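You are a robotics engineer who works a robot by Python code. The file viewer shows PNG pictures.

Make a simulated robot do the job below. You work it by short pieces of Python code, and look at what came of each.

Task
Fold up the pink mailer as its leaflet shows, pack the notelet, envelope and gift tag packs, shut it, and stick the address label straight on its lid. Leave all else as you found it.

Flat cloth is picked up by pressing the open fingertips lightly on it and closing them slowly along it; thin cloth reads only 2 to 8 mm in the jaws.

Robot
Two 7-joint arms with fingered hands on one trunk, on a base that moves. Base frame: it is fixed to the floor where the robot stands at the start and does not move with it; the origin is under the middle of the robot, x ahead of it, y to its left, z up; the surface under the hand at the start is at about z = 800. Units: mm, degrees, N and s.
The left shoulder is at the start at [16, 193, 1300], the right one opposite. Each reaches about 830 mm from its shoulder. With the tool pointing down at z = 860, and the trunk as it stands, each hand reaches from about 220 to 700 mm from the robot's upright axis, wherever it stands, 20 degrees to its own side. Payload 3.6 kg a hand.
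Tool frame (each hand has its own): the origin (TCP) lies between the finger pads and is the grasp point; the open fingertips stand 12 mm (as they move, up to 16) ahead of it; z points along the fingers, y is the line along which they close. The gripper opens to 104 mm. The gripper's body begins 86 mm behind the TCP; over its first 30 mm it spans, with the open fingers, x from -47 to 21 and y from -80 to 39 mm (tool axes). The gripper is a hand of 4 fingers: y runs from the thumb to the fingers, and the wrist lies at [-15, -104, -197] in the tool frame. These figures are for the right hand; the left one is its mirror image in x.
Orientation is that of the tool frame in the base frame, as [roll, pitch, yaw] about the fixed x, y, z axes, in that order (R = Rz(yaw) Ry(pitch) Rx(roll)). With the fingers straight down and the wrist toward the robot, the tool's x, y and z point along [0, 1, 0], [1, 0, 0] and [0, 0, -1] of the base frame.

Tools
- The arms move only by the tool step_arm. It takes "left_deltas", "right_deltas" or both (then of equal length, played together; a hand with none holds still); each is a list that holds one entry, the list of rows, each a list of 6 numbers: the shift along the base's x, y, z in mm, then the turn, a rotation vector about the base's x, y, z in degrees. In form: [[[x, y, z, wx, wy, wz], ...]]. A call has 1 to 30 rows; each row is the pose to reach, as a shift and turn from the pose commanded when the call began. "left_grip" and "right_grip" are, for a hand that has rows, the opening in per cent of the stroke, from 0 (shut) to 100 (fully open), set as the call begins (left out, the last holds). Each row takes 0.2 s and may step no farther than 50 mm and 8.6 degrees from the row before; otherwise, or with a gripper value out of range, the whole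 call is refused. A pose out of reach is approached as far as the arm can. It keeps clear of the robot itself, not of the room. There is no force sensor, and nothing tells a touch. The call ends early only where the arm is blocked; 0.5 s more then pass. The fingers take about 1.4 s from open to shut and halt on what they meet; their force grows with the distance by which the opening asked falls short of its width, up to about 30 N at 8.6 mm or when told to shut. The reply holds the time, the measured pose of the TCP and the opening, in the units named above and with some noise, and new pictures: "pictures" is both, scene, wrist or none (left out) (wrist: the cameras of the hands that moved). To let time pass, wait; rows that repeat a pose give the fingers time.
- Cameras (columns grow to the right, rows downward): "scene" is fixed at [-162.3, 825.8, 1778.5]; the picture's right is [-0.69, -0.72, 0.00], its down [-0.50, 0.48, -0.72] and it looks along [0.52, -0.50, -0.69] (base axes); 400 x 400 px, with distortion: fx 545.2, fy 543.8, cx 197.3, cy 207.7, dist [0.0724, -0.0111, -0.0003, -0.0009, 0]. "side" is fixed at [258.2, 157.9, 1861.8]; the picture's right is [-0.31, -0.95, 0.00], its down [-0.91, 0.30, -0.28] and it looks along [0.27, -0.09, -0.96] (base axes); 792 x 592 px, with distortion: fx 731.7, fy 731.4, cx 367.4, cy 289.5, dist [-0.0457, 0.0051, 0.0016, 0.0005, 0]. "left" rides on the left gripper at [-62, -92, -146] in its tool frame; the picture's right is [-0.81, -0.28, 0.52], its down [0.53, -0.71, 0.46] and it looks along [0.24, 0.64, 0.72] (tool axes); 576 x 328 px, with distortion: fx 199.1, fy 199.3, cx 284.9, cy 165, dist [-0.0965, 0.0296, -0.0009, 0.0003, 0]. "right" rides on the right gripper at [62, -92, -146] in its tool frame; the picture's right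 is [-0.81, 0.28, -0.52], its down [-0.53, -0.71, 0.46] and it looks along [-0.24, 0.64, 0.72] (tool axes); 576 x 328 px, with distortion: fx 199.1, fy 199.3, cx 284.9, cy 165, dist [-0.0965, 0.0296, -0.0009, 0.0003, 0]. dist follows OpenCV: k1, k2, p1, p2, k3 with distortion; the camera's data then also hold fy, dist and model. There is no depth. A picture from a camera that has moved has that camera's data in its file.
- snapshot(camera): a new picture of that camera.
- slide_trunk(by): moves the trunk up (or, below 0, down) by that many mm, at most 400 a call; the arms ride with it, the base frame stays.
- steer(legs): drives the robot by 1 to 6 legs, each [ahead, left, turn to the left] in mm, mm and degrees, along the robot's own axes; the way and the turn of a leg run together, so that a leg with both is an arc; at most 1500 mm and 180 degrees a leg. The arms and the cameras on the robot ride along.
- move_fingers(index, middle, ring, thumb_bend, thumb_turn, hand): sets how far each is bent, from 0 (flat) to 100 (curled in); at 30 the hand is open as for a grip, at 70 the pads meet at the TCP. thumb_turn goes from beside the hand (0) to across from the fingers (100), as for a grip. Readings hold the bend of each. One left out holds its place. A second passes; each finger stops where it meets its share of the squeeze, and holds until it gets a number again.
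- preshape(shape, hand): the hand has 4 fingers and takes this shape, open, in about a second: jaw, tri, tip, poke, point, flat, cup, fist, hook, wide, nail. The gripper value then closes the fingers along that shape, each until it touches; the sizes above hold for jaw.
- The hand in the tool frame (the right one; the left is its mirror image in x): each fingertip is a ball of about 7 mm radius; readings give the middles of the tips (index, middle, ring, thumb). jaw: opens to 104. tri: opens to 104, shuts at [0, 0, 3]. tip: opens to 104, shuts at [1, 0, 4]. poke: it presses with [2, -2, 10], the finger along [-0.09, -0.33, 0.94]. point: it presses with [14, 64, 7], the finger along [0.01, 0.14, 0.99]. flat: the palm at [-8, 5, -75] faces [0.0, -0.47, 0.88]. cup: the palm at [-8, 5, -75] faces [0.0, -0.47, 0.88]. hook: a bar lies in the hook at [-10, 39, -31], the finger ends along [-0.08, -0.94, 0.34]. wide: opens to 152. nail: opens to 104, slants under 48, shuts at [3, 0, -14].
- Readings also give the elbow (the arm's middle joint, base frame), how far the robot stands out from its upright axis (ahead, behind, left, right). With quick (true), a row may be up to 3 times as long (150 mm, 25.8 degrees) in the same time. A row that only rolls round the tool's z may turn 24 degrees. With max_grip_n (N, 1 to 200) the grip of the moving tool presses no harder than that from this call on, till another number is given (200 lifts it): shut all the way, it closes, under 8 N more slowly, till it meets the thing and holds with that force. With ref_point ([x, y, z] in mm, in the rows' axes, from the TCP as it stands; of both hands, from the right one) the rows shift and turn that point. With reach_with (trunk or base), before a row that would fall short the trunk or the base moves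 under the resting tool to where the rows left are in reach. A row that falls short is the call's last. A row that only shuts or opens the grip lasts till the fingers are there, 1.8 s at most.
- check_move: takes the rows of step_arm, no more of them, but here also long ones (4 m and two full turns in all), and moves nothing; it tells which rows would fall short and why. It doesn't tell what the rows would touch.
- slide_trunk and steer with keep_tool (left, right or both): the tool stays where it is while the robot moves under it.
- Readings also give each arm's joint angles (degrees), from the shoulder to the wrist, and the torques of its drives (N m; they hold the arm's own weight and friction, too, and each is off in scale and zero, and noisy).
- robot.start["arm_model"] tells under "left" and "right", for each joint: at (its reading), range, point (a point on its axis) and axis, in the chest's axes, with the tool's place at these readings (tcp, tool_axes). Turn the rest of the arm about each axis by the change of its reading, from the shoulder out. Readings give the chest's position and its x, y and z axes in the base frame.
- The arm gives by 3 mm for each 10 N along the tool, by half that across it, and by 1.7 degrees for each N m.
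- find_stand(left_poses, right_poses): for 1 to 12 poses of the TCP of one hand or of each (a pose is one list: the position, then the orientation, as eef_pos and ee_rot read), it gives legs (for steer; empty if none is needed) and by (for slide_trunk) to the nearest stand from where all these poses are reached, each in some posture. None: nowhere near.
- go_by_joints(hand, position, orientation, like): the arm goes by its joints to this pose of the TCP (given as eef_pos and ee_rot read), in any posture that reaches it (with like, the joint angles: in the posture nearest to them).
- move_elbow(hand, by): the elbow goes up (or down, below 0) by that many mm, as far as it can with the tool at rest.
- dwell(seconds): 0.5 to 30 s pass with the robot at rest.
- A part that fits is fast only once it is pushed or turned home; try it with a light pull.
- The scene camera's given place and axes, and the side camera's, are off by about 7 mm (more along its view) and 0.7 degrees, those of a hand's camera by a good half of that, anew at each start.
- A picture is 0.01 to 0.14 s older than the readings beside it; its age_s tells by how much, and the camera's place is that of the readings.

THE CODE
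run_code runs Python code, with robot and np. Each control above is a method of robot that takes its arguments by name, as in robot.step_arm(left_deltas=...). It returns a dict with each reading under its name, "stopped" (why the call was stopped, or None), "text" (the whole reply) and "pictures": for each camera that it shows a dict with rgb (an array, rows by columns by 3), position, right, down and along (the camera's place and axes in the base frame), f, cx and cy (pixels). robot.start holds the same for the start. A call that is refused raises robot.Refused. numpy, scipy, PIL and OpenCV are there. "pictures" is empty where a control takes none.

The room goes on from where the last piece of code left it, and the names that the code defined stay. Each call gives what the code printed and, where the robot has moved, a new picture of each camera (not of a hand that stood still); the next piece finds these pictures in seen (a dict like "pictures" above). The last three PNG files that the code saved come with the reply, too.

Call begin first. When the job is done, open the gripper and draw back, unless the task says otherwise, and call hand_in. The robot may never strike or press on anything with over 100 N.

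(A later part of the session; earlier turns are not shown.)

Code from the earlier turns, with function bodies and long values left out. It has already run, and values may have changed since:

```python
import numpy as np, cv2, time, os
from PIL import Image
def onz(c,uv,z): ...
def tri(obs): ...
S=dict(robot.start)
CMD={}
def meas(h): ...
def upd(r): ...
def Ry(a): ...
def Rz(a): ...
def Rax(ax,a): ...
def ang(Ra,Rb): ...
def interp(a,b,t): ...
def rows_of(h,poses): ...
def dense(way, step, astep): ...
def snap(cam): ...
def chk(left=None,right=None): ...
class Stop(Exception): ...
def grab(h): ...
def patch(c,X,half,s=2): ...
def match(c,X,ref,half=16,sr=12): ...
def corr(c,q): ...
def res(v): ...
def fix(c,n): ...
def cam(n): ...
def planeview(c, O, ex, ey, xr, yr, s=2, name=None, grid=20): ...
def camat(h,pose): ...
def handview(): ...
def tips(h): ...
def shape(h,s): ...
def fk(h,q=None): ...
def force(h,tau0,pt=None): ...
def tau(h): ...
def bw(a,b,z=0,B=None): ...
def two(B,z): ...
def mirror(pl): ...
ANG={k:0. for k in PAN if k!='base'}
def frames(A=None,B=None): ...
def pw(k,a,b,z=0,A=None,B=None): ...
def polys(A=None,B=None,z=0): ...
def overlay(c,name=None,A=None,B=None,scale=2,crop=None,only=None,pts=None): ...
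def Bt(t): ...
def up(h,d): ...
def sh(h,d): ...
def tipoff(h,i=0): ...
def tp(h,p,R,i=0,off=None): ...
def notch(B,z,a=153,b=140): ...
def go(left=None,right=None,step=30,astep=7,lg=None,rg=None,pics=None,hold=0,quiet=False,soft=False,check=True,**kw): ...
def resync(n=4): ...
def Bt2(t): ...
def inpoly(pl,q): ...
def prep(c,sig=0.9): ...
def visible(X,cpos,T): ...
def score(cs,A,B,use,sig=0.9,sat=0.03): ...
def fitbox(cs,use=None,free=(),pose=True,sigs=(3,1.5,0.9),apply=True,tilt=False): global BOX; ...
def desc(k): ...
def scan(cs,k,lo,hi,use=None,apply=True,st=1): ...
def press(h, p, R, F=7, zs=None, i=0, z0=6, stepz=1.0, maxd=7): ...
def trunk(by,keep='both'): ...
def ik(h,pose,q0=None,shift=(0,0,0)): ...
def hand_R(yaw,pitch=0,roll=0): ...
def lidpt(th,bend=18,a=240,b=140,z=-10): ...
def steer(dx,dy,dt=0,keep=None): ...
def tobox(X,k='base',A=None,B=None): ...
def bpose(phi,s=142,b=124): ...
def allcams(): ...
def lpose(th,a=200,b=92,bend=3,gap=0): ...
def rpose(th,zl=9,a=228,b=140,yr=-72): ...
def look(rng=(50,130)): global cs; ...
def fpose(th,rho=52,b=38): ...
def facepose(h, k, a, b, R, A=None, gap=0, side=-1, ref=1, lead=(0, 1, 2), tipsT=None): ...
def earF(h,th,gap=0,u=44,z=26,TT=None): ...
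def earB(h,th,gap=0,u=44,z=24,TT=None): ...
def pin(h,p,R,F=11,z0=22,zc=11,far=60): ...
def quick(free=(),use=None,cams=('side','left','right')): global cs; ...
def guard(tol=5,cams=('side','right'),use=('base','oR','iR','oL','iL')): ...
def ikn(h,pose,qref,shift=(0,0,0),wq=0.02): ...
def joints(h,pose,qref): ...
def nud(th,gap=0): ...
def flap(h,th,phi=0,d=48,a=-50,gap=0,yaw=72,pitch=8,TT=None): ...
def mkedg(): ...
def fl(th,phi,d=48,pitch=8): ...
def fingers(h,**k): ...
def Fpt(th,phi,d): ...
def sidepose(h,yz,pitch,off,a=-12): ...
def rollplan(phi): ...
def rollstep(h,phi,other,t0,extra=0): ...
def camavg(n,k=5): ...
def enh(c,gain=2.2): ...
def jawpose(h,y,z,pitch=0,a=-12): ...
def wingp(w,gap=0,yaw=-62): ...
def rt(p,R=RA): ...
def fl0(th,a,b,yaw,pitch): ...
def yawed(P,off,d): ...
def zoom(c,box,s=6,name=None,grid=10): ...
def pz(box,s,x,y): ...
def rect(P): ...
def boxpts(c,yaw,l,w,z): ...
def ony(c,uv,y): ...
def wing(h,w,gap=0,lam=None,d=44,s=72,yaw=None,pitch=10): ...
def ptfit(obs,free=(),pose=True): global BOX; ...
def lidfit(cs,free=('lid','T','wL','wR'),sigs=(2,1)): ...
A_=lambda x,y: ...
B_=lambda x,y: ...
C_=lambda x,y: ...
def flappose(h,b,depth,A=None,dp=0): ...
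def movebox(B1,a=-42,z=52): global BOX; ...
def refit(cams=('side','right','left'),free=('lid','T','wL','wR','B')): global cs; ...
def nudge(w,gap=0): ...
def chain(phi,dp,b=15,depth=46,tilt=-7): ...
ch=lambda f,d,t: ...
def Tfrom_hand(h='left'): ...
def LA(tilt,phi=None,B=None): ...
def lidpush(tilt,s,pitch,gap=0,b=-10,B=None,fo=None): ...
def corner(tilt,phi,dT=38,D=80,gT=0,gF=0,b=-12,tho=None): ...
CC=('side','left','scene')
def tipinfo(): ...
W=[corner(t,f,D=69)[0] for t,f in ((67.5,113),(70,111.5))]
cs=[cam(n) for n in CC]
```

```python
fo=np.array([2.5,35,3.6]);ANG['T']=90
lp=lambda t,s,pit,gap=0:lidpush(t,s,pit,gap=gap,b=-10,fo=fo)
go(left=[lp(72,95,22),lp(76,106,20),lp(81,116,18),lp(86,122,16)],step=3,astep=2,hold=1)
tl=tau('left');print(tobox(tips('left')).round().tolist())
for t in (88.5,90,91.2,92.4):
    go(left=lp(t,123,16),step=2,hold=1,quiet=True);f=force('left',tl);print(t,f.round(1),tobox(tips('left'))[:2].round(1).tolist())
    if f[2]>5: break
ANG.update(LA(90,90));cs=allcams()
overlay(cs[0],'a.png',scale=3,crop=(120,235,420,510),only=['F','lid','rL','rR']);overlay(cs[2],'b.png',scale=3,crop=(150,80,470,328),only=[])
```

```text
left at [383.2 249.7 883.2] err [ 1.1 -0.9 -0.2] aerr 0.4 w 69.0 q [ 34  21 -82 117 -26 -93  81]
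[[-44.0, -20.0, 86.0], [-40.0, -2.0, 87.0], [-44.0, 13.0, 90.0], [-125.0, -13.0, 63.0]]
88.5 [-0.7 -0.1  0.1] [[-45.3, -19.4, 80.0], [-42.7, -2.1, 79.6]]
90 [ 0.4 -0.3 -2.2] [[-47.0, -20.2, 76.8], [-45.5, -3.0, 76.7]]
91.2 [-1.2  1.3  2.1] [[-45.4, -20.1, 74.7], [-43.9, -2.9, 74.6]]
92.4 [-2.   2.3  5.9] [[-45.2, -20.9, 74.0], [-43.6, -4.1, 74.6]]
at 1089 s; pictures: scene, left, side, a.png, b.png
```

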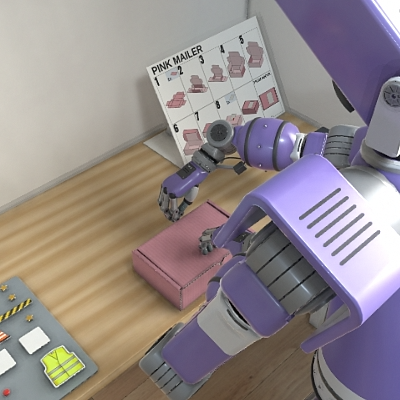

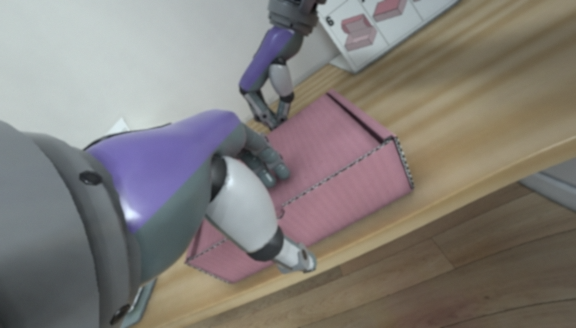

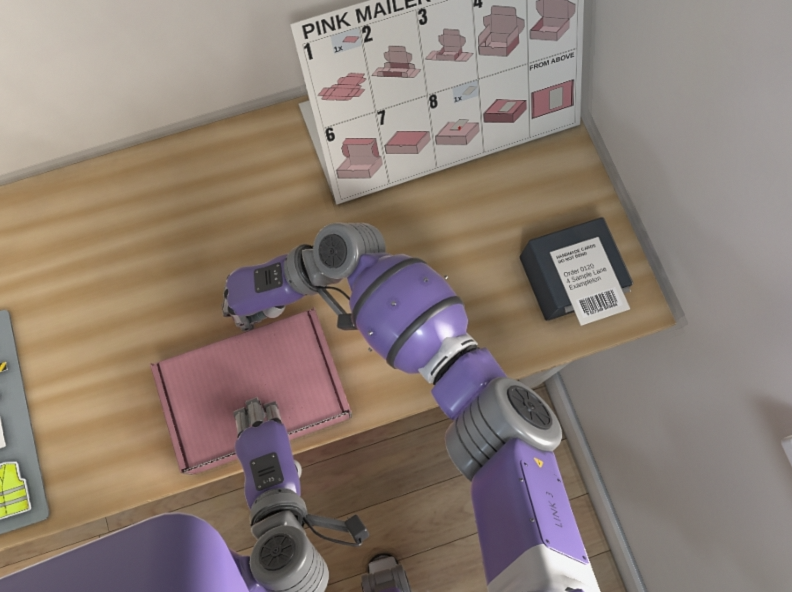

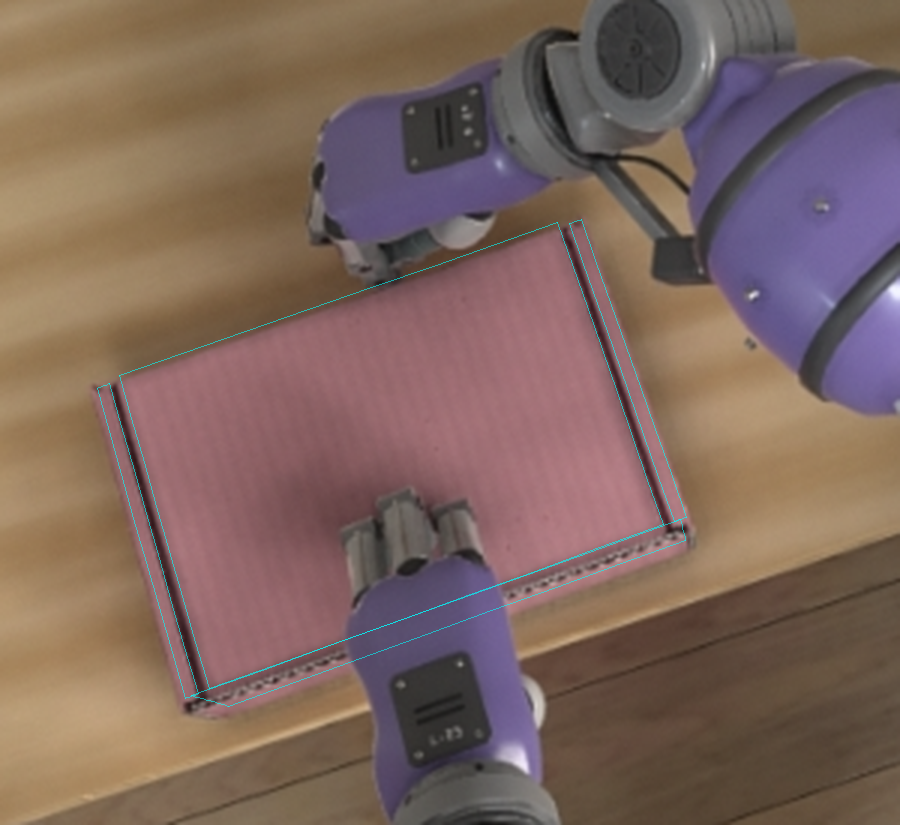

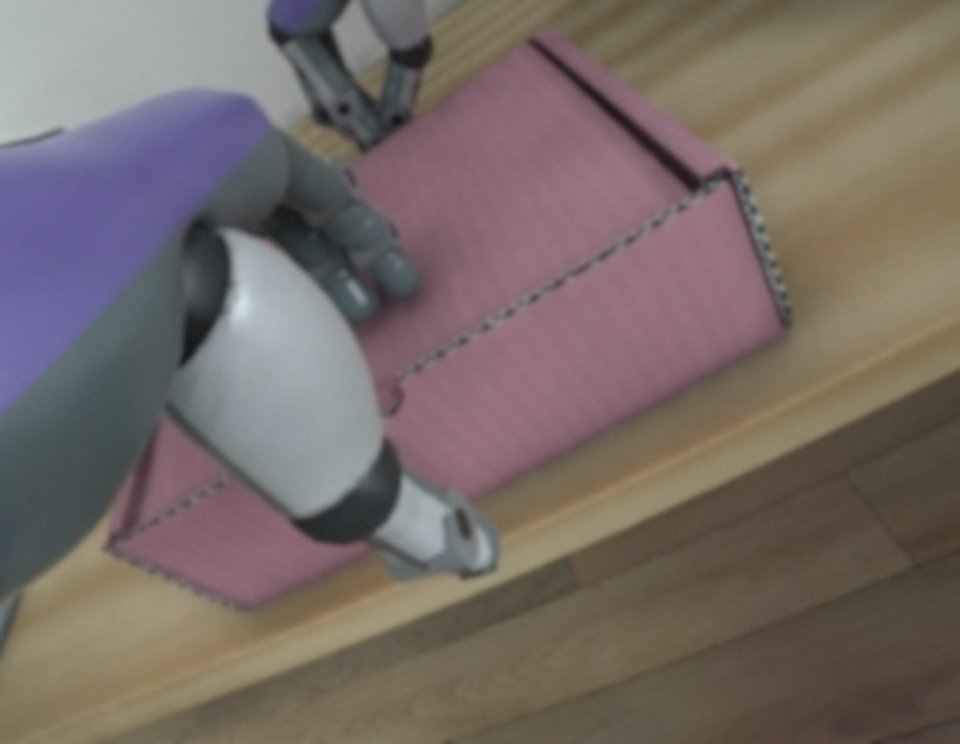

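```python
upd(robot.dwell(seconds=5))
p,R=CMD['left'];go(left=(p+[0,0,25],R),step=4,quiet=True,hold=1)
p,R=CMD['right'];go(right=[(p+[15,0,5],R),(p+[15,-30,70],R),(np.array([470,40,950.]),hand_R(60,15))],step=15,astep=4,rg=30)
go(left=(np.array([350,470,930.]),hand_R(-50,22)),step=20,astep=5,lg=60)
cs=[camavg(n,3) for n in ('side','scene','left','right')]
fitbox(cs,use=['base','F','oR','rR','oL','rL','lid','B'],free=['lid','F','B'],pose=True,sigs=(2,1))
zoom(cs[0],(135,290,375,490),4,'a.png',grid=500);zoom(cs[1],(115,185,270,320),6,'b.png',grid=500)
Image.fromarray(np.hstack([cs[2]['rgb'][40:260,250:480],cs[3]['rgb'][:220,130:360]])).resize((1380,660),Image.LANCZOS).save('c.png')
```

```text
right at [470.4  39.6 946. ] err [ 0.4 -0.4 -4. ] aerr 0.3 w 30.4 q [ 24  60 -26 101  99 -49 -54]
left at [350.5 469.1 929.2] err [ 0.5 -0.9 -0.8] aerr 0.4 w 60.6 q [  6  83 -43 125 -11   2  62]
fit [457.7 266.4   1.7] {'lid': 89.0, 'F': 89.7, 'B': 90.4} score 1804
at 1104 s; pictures: scene, right, left, side, a.png, b.png, c.png
```

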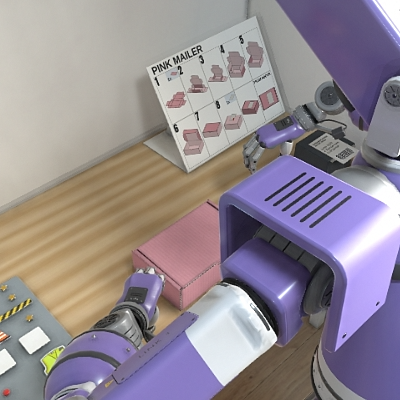

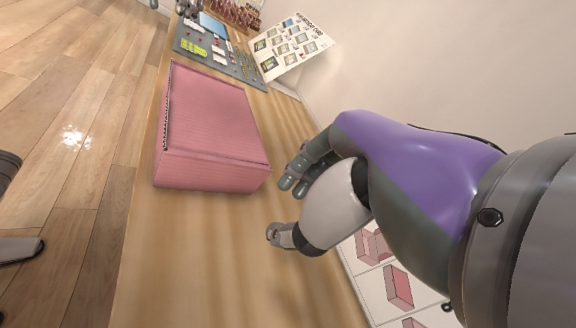

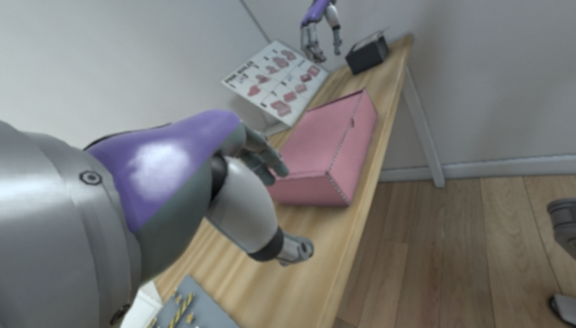

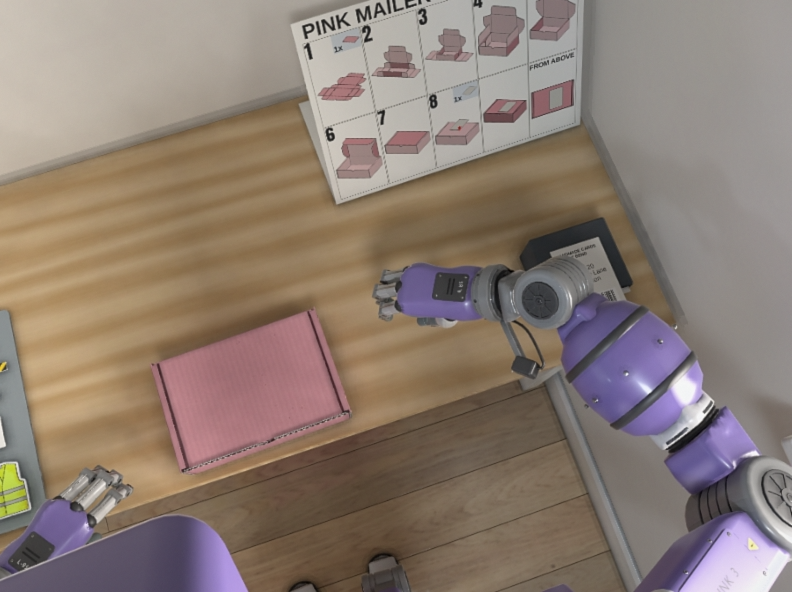

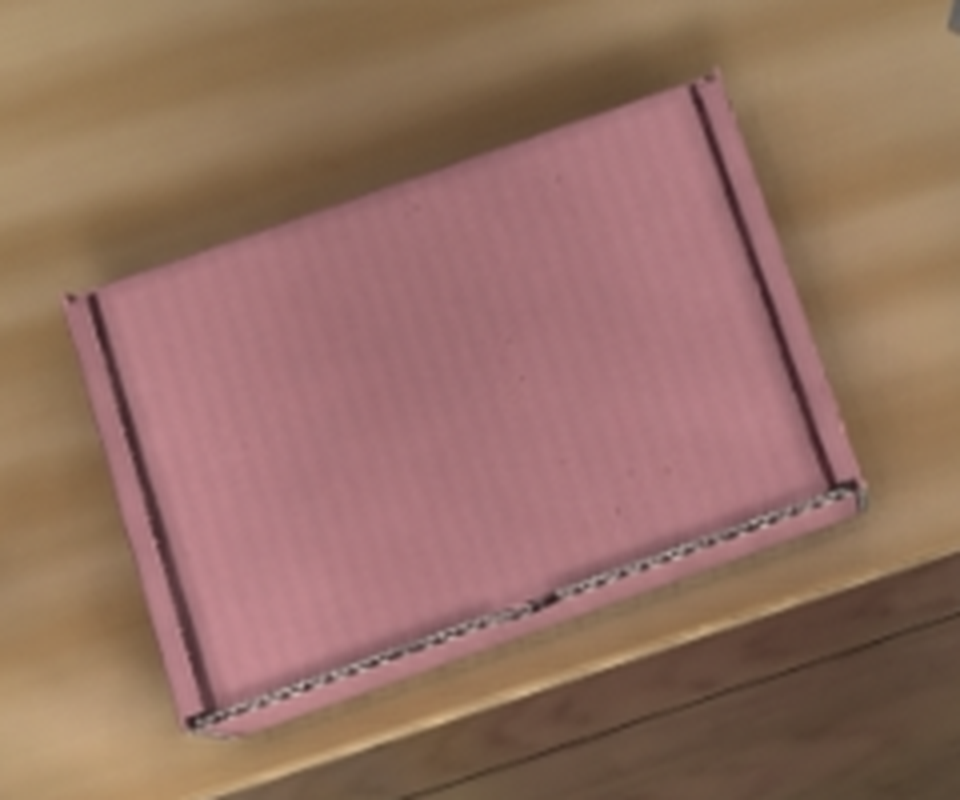

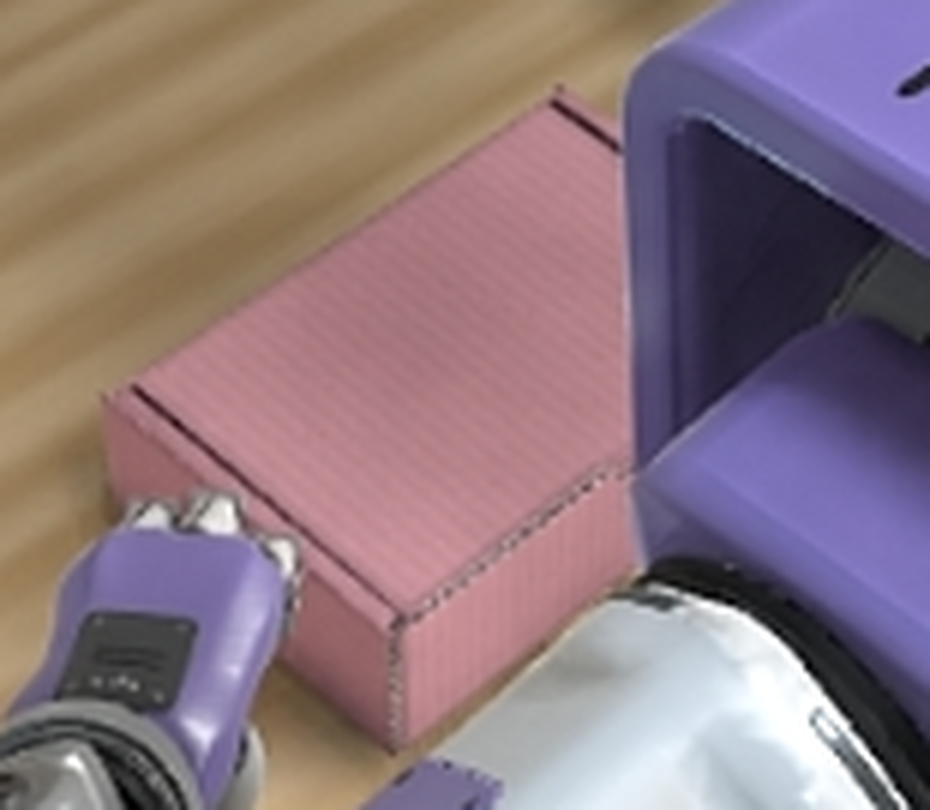

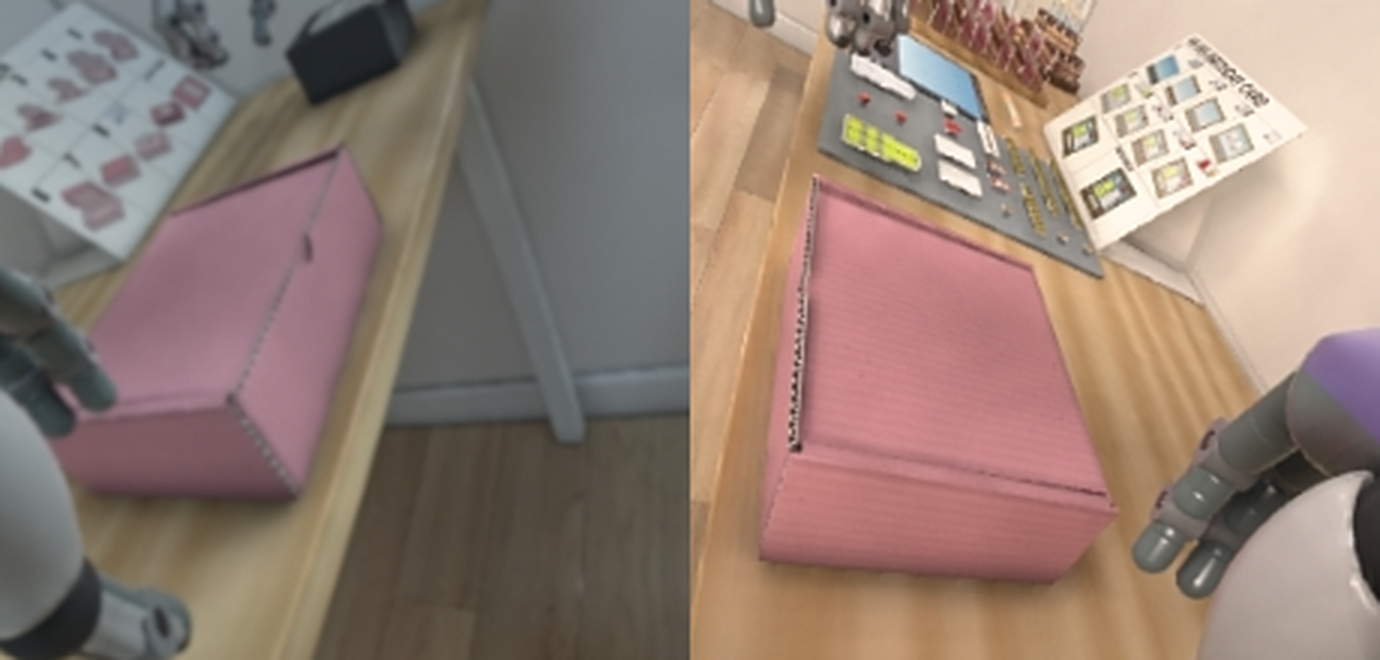

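```python
go(right=(np.array([380,-40,985.]),hand_R(15,10)),left=(np.array([360,500,1000.]),hand_R(-30,10)),step=25,astep=5,hold=1)
print(S['right_elbow'])
sd=camavg('side');sc=camavg('scene');rc=camavg('right',3)
zoom(sd,(510,205,645,335),8,'a.png');zoom(sc,(280,115,380,195),10,'b.png');Image.fromarray(rc['rgb']).resize((1152,656),Image.LANCZOS).save('c.png')
```

```text
left at [360.3 499.5 999.6] err [ 0.3 -0.5 -0.4] aerr 0.3 w 60.6 q [ 16  95 -42 142  20 -27  58]
right at [379.  -39.9 981.5] err [-1.   0.1 -3.5] aerr 0.3 w 30.4 q [ 20 101 -53 134   0 -24  87]
[78.4, -231.7, 1341.3]
at 1107 s; pictures: scene, right, left, side, a.png, b.png, c.png
```

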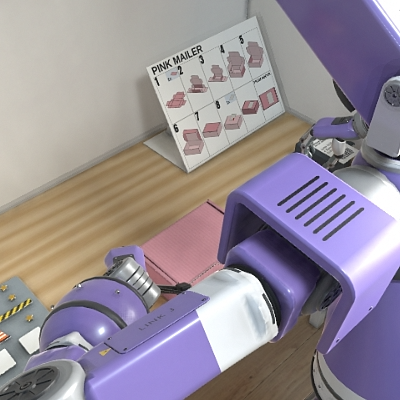

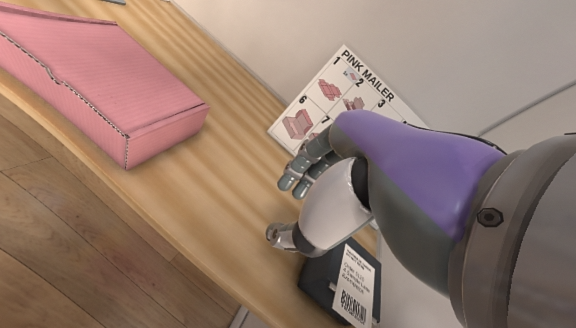

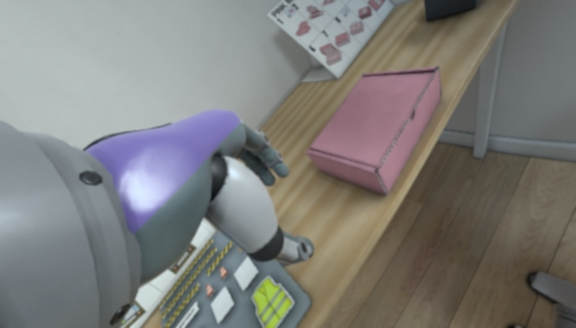

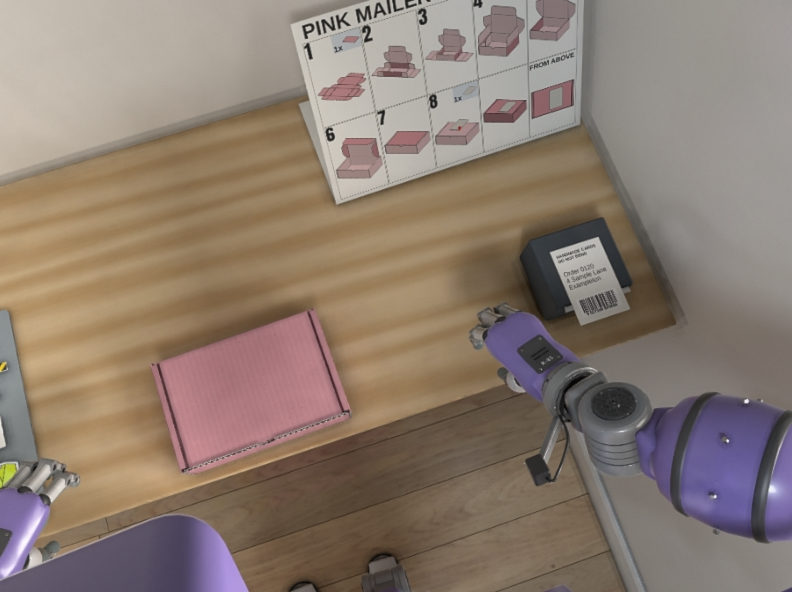

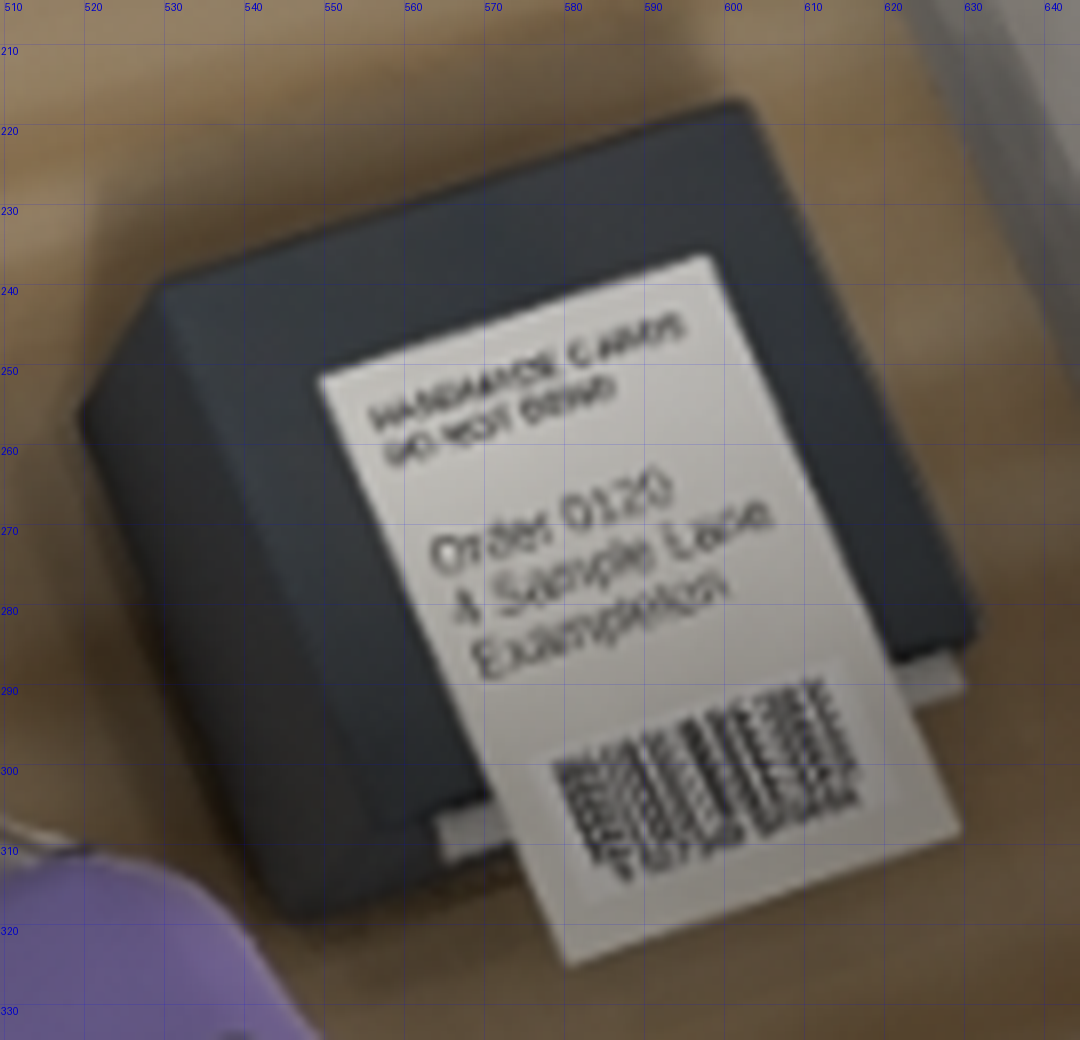

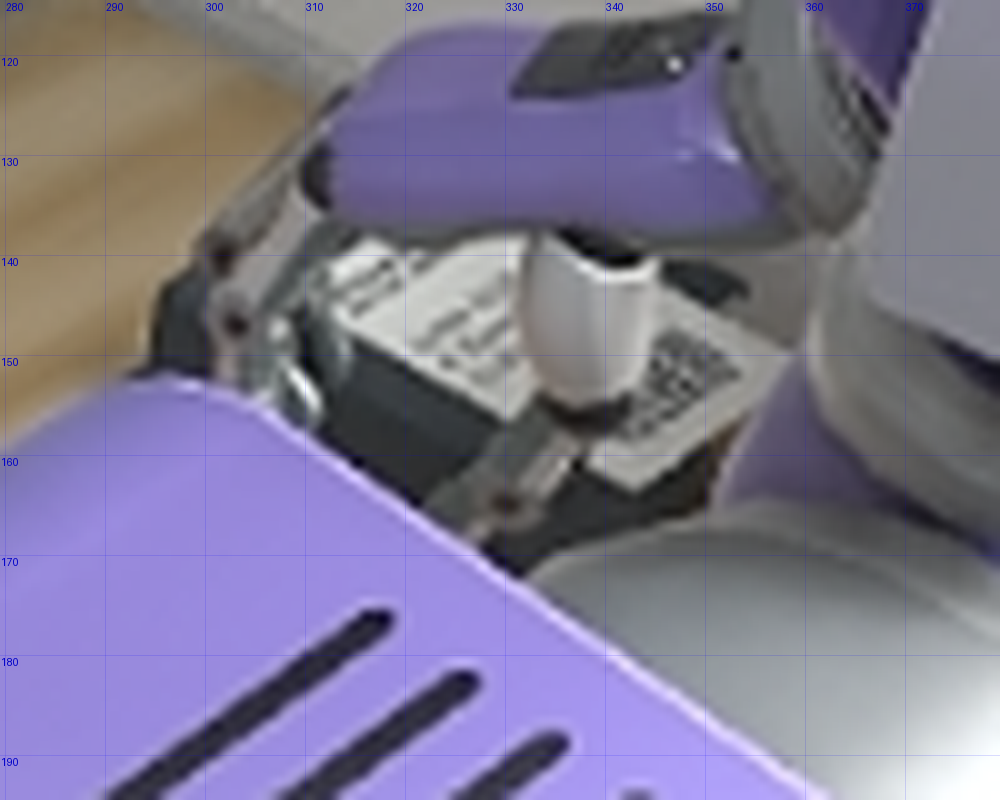

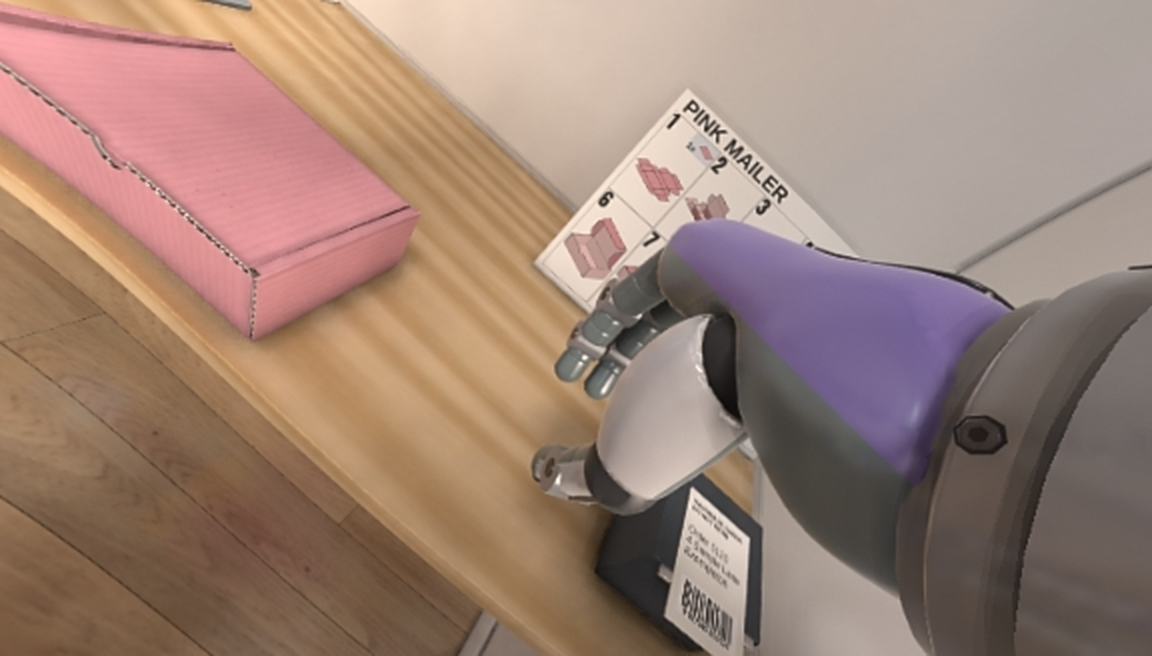

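```python
sd=camavg('side',5);sc=camavg('scene',5);rc=camavg('right',5)
Image.fromarray(sd['rgb']).save('a.png')
Image.fromarray(rc['rgb']).resize((1152,656),Image.LANCZOS).save('b.png')
Image.fromarray(sc['rgb']).resize((800,800),Image.LANCZOS).save('c.png')
```

```text
at 1107 s; pictures: a.png, b.png, c.png
```

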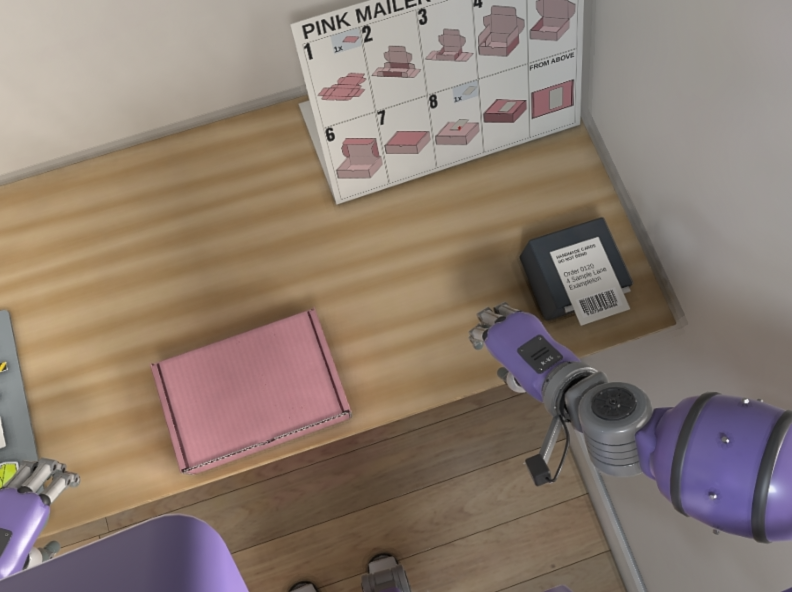

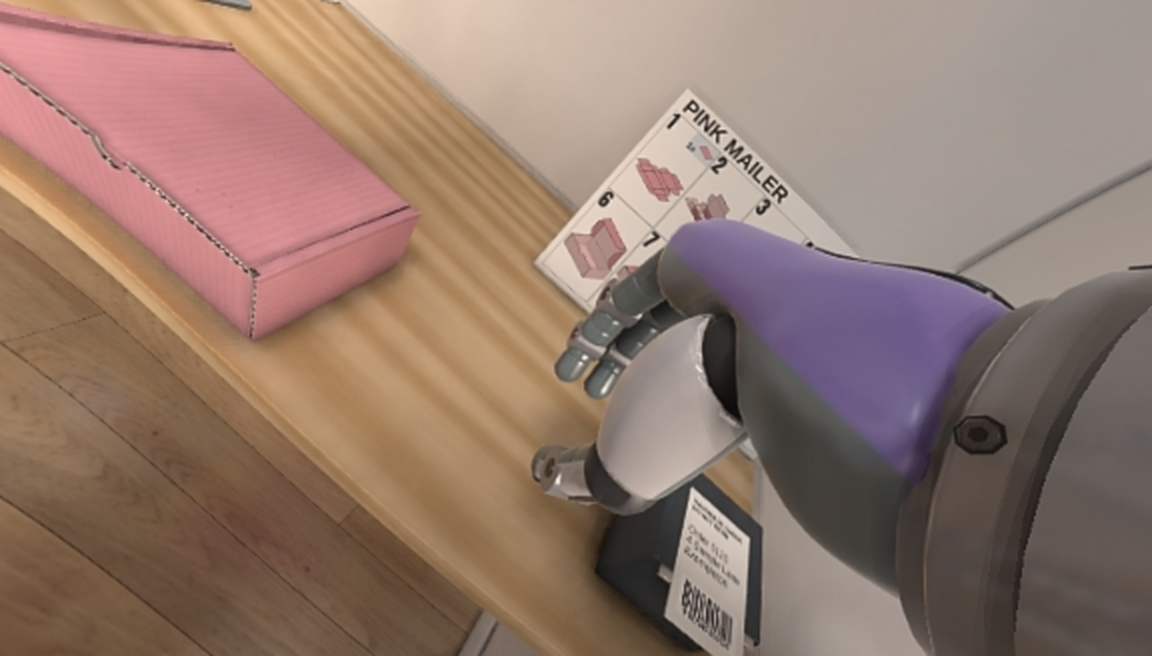

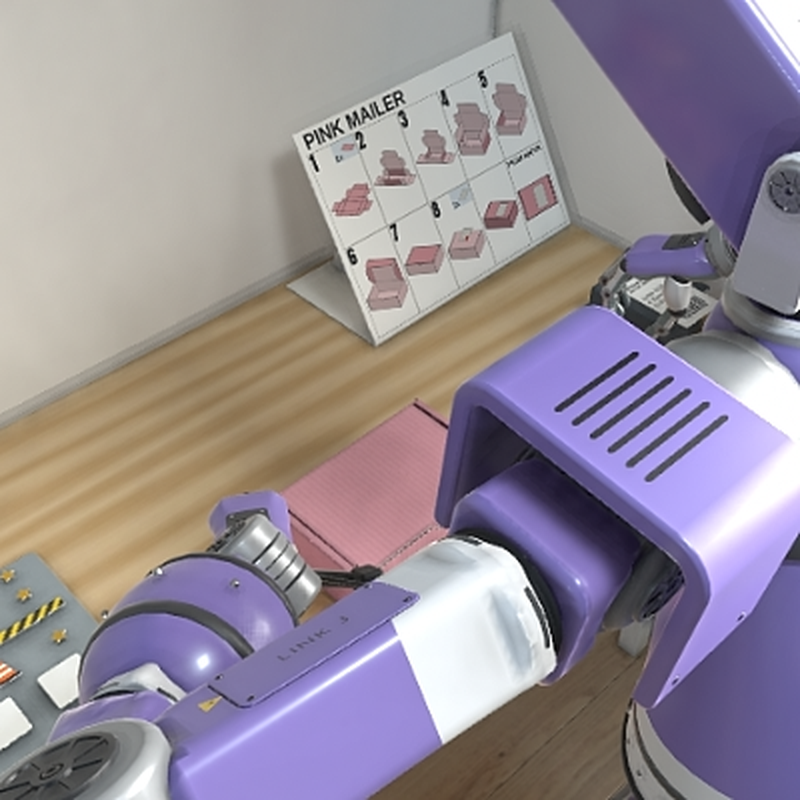

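```python
zoom(sd,(420,40,590,160),6,'a.png',grid=500)
zoom(sd,(510,205,650,340),7,'b.png')
zoom(rc,(285,230,400,328),8,'c.png')
for nm,o in dict(fl=[(sd,(549.2,251.4)),(rc,(346,244))],fr=[(sd,(598.2,236.2)),(rc,(375,270))],nr=[(sd,(629.7,308.1)),(rc,(372,326))],nl=[(sd,(580.5,325.3)),(sc,(343,163.7))]).items():
    X,e=tri(o);print(nm,X.round(1),np.round(e,1))
```

```text
fl [ 510.2 -198.2  876.3] [1.8 1.8]
fr [ 509.2 -274.   877.4] [1.5 1.5]
nr [ 399.2 -261.7  892.8] [5.7 5.7]
nl [ 396.  -197.1  875.1] [0.1 0.1]
at 1107 s; pictures: a.png, b.png, c.png
```

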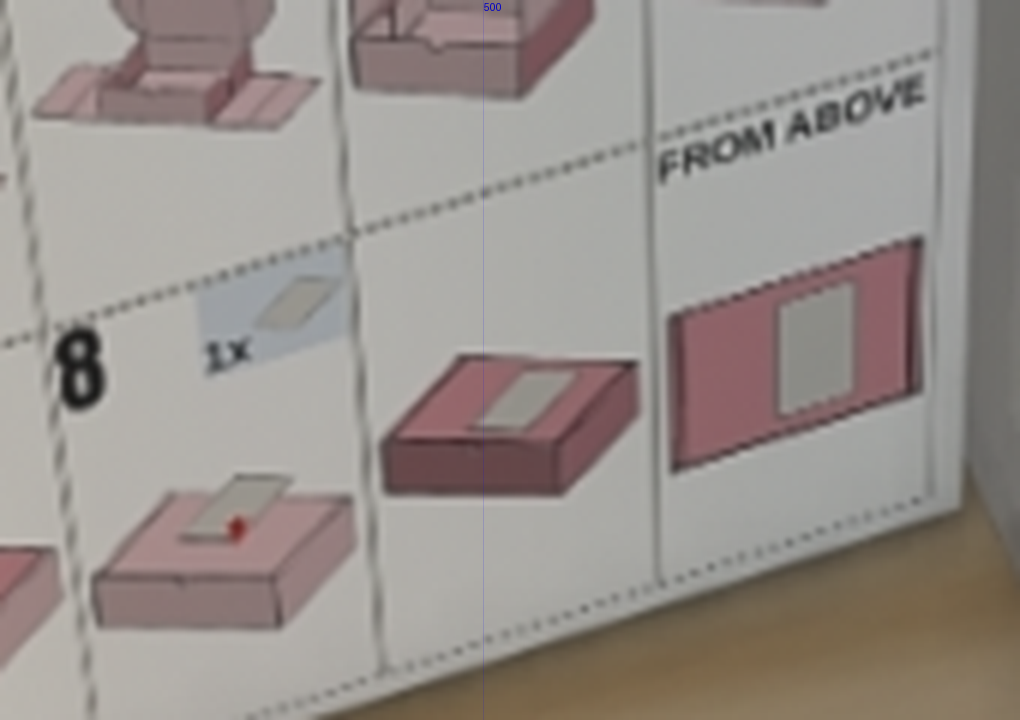

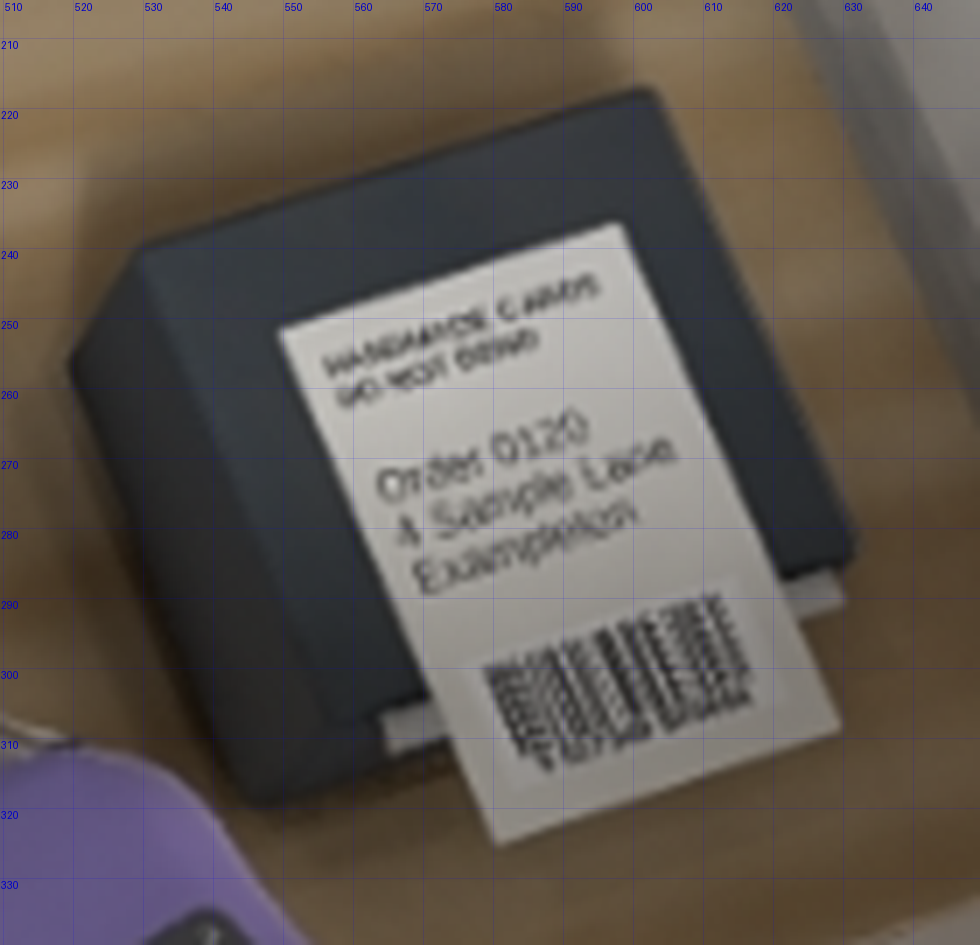

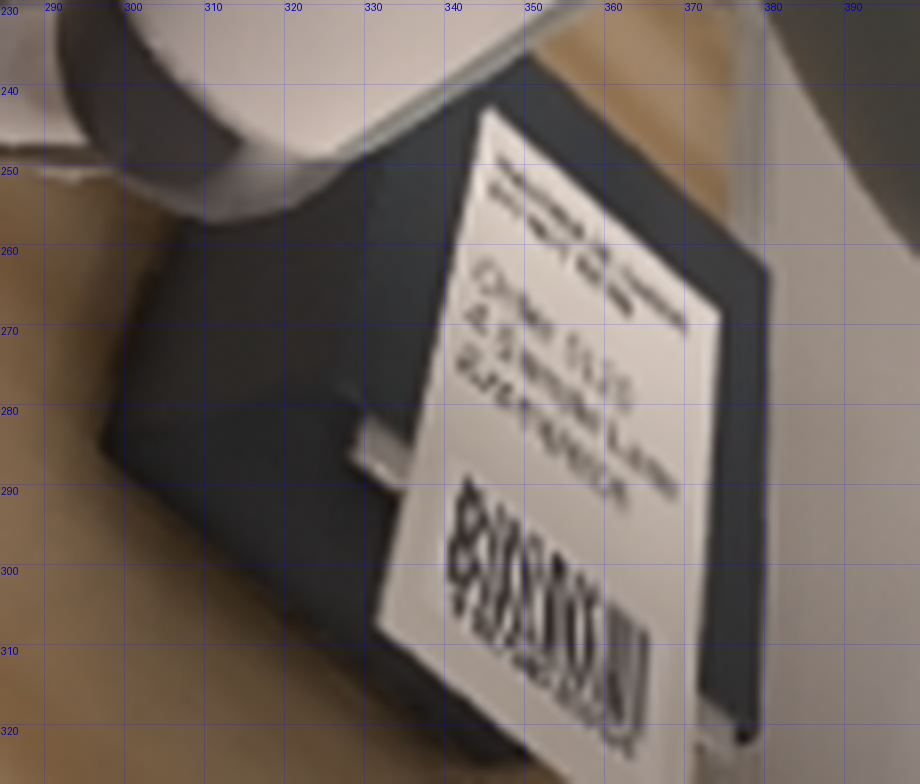

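```python
zoom(sd,(525,72,585,125),16,'a.png',grid=5)
for nm,o in dict(fl=[(sd,(549.0,251.4)),(rc,(345.0,242.6))],fr=[(sd,(598.0,236.0)),(rc,(374.7,268.6))],nl=[(sd,(580.5,325.3)),(rc,(331.2,307.8))],barl=[(sd,(564.7,312.6)),(rc,(328.0,286.6))],barl2=[(sd,(563.7,306.0)),(rc,(330,281.3))],dfr=[(sd,(602.5,216.3)),(rc,(381,263))],dnr=[(sd,(632,284.5)),(rc,(379.3,322))],dbl=[(sd,(544.5,320.5)),(rc,(296.3,285.3))]).items():
    X,e=tri(o);print(nm,X.round(1),np.round(e,1))
print(onz(sd,[(549.0,251.4),(598.0,236.0),(629.7,308.5),(580.5,325.3)],876))
```

```text
fl [ 510.9 -196.7  876.3] [0.5 0.5]
fr [ 509.9 -272.6  878.5] [0.6 0.6]
nl [ 395.8 -197.1  875.7] [0.4 0.4]
barl [ 419.6 -184.2  874.3] [1.1 1.1]
barl2 [ 429.4 -186.6  873.2] [0.7 0.7]
dfr [ 536.8 -292.3  876. ] [0.6 0.6]
dnr [ 427.2 -289.5  878. ] [0.5 0.5]
dbl [ 429.5 -175.   803.3] [0.9 0.9]
[[ 511.17298041 -196.35638139  876.        ]
 [ 510.85535098 -273.22970825  876.        ]
 [ 396.57999545 -272.45801836  876.        ]
 [ 396.02421877 -196.69787868  876.        ]]
at 1107 s; pictures: a.png
```

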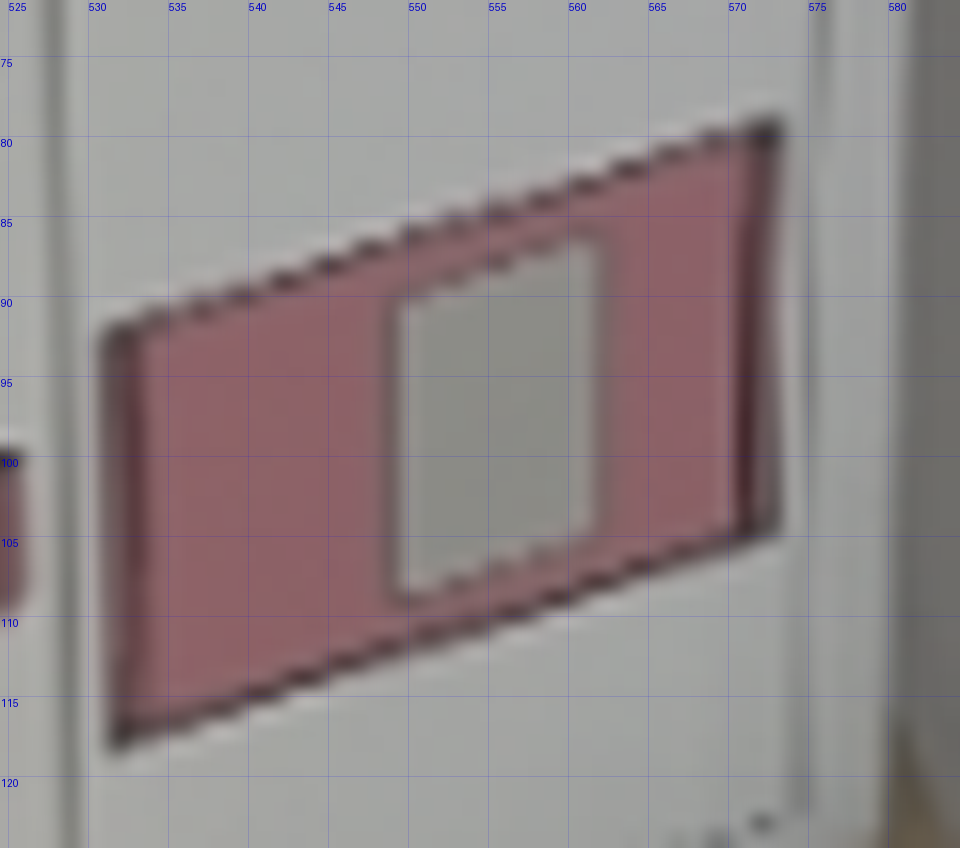

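```python
for sh in [(-80,-170,-100),(-80,-215,-100),(-130,-200,-120),(-130,-170,-150),(-160,-200,-150),(-130,-240,-150)]:
    for p,pit in [((330,-235,876),88),((404,-235,876),88),((380,-235,950),65)]:
        q,e,el=ikn('right',(np.array(p,float),hand_R(0,pit)),[0,20,0,90,0,30,0],shift=np.array(sh,float))
        print(sh,p,pit,q.round(),round(e,1),el.round())
```

```text
(-80, -170, -100) (330, -235, 876) 88 [-16.  26.   1.  88.  25.  63.   2.] 0.0 [-112. -229.  937.]
(-80, -170, -100) (404, -235, 876) 88 [-3. 23.  1. 79. 20. 58.  6.] 0.0 [ -49. -215.  915.]
(-80, -170, -100) (380, -235, 950) 65 [-26.  51.   3. 120.  84.  34. -41.] 0.0 [-105. -335. 1027.]
(-80, -215, -100) (330, -235, 876) 88 [-17.  20.   1.  92.  20.  60.  -0.] 0.0 [-120. -241.  925.]
(-80, -215, -100) (404, -235, 876) 88 [-4. 18.  0. 83. 16. 55.  3.] 0.0 [ -56. -230.  905.]
(-80, -215, -100) (380, -235, 950) 65 [-22.  38.   2. 124.  84.  24. -53.] 0.0 [-119. -329.  977.]
(-130, -200, -120) (330, -235, 876) 88 [-9. 22.  1. 90. 22. 54.  0.] 0.0 [-134. -237.  898.]
(-130, -200, -120) (404, -235, 876) 88 [ 4. 19.  0. 79. 16. 51.  5.] 0.0 [ -65. -222.  884.]
(-130, -200, -120) (380, -235, 950) 65 [ -9.  21.  12. 120.   5.  -1.  20.] 0.0 [-129. -240.  899.]
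(-130, -170, -150) (330, -235, 876) 88 [-12.  29.   1.  95.  30.  52.  -2.] 0.0 [-139. -244.  888.]
(-130, -170, -150) (404, -235, 876) 88 [ 3. 25.  1. 84. 22. 48.  4.] 0.0 [ -71. -223.  867.]
(-130, -170, -150) (380, -235, 950) 65 [ -9.  29.  16. 121.  -9.  -4.  41.] 0.0 [-128. -248.  887.]
(-160, -200, -150) (330, -235, 876) 88 [-6. 23.  1. 94. 24. 48. -1.] 0.0 [-146. -243.  867.]
(-160, -200, -150) (404, -235, 876) 88 [ 8. 20.  0. 81. 16. 45.  4.] 0.0 [ -74. -225.  856.]
(-160, -200, -150) (380, -235, 950) 65 [ -2.  27.   9. 119. -20.  -8.  48.] 0.0 [-125. -268.  876.]
(-130, -240, -150) (330, -235, 876) 88 [-12.  18.   1. 100.  20.  47.  -4.] 0.0 [-147. -255.  864.]
(-130, -240, -150) (404, -235, 876) 88 [ 2. 15.  0. 90. 15. 43.  0.] 0.0 [ -77. -242.  848.]
(-130, -240, -150) (380, -235, 950) 65 [ -7.  21.   7. 127. -22. -11.  43.] 0.0 [-122. -277.  866.]
at 1107 s; pictures: none, as the robot has not moved
```

```python
steer(-110,0)
print(meas('left')[0],meas('right')[0])
joints('left',(np.array([340.,480,1020]),hand_R(-20,10)),[45,35,-15,100,40,-85,0])
joints('right',(np.array([290.,-20,980]),hand_R(0,85)),[-20,25,0,100,20,60,0])
resync(2);print(S['stands out'])
```

```text
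base [-60.9, 270.5, 0.2] None
[250.  500.2 998.9] [267.8 -40.9 980.4]
plan [ 15.  55. -14. 133.  40. -65.  26.] 0.0 [-1.000e+00  7.170e+02  1.121e+03]
None [15.7, 55.5, -14.3, 133.2, 40.1, -64.7, 25.4] [339.8, 480.0, 1019.4] [0.3, 716.2, 1122.7]
plan [-21.  22.  -0.  97.  24.  57.  -3.] 0.0 [-166.  -38. 1038.]
Traceback (most recent call last):
  File "code173", line 4, in <module>
    joints('right',(np.array([290.,-20,980]),hand_R(0,85)),[-20,25,0,100,20,60,0])
    ~~~~~~^^^^^^^^^^^^^^^^^^^^^^^^^^^^^^^^^^^^^^^^^^^^^^^^^^^^^^^^^^^^^^^^^^^^^^^^
  File "code63", line 9, in joints
    r=upd(robot.go_by_joints(hand=h,position=list(map(float,pose[0])),orientation=list(map(float,rpyof(pose[1]))),like=list(map(float,q))))
          ~~~~~~~~~~~~~~~~~~^^^^^^^^^^^^^^^^^^^^^^^^^^^^^^^^^^^^^^^^^^^^^^^^^^^^^^^^^^^^^^^^^^^^^^^^^^^^^^^^^^^^^^^^^^^^^^^^^^^^^^^^^^^^^^
Refused: it found no way there; nothing moved
at 1112 s; pictures: scene, right, left, side
```

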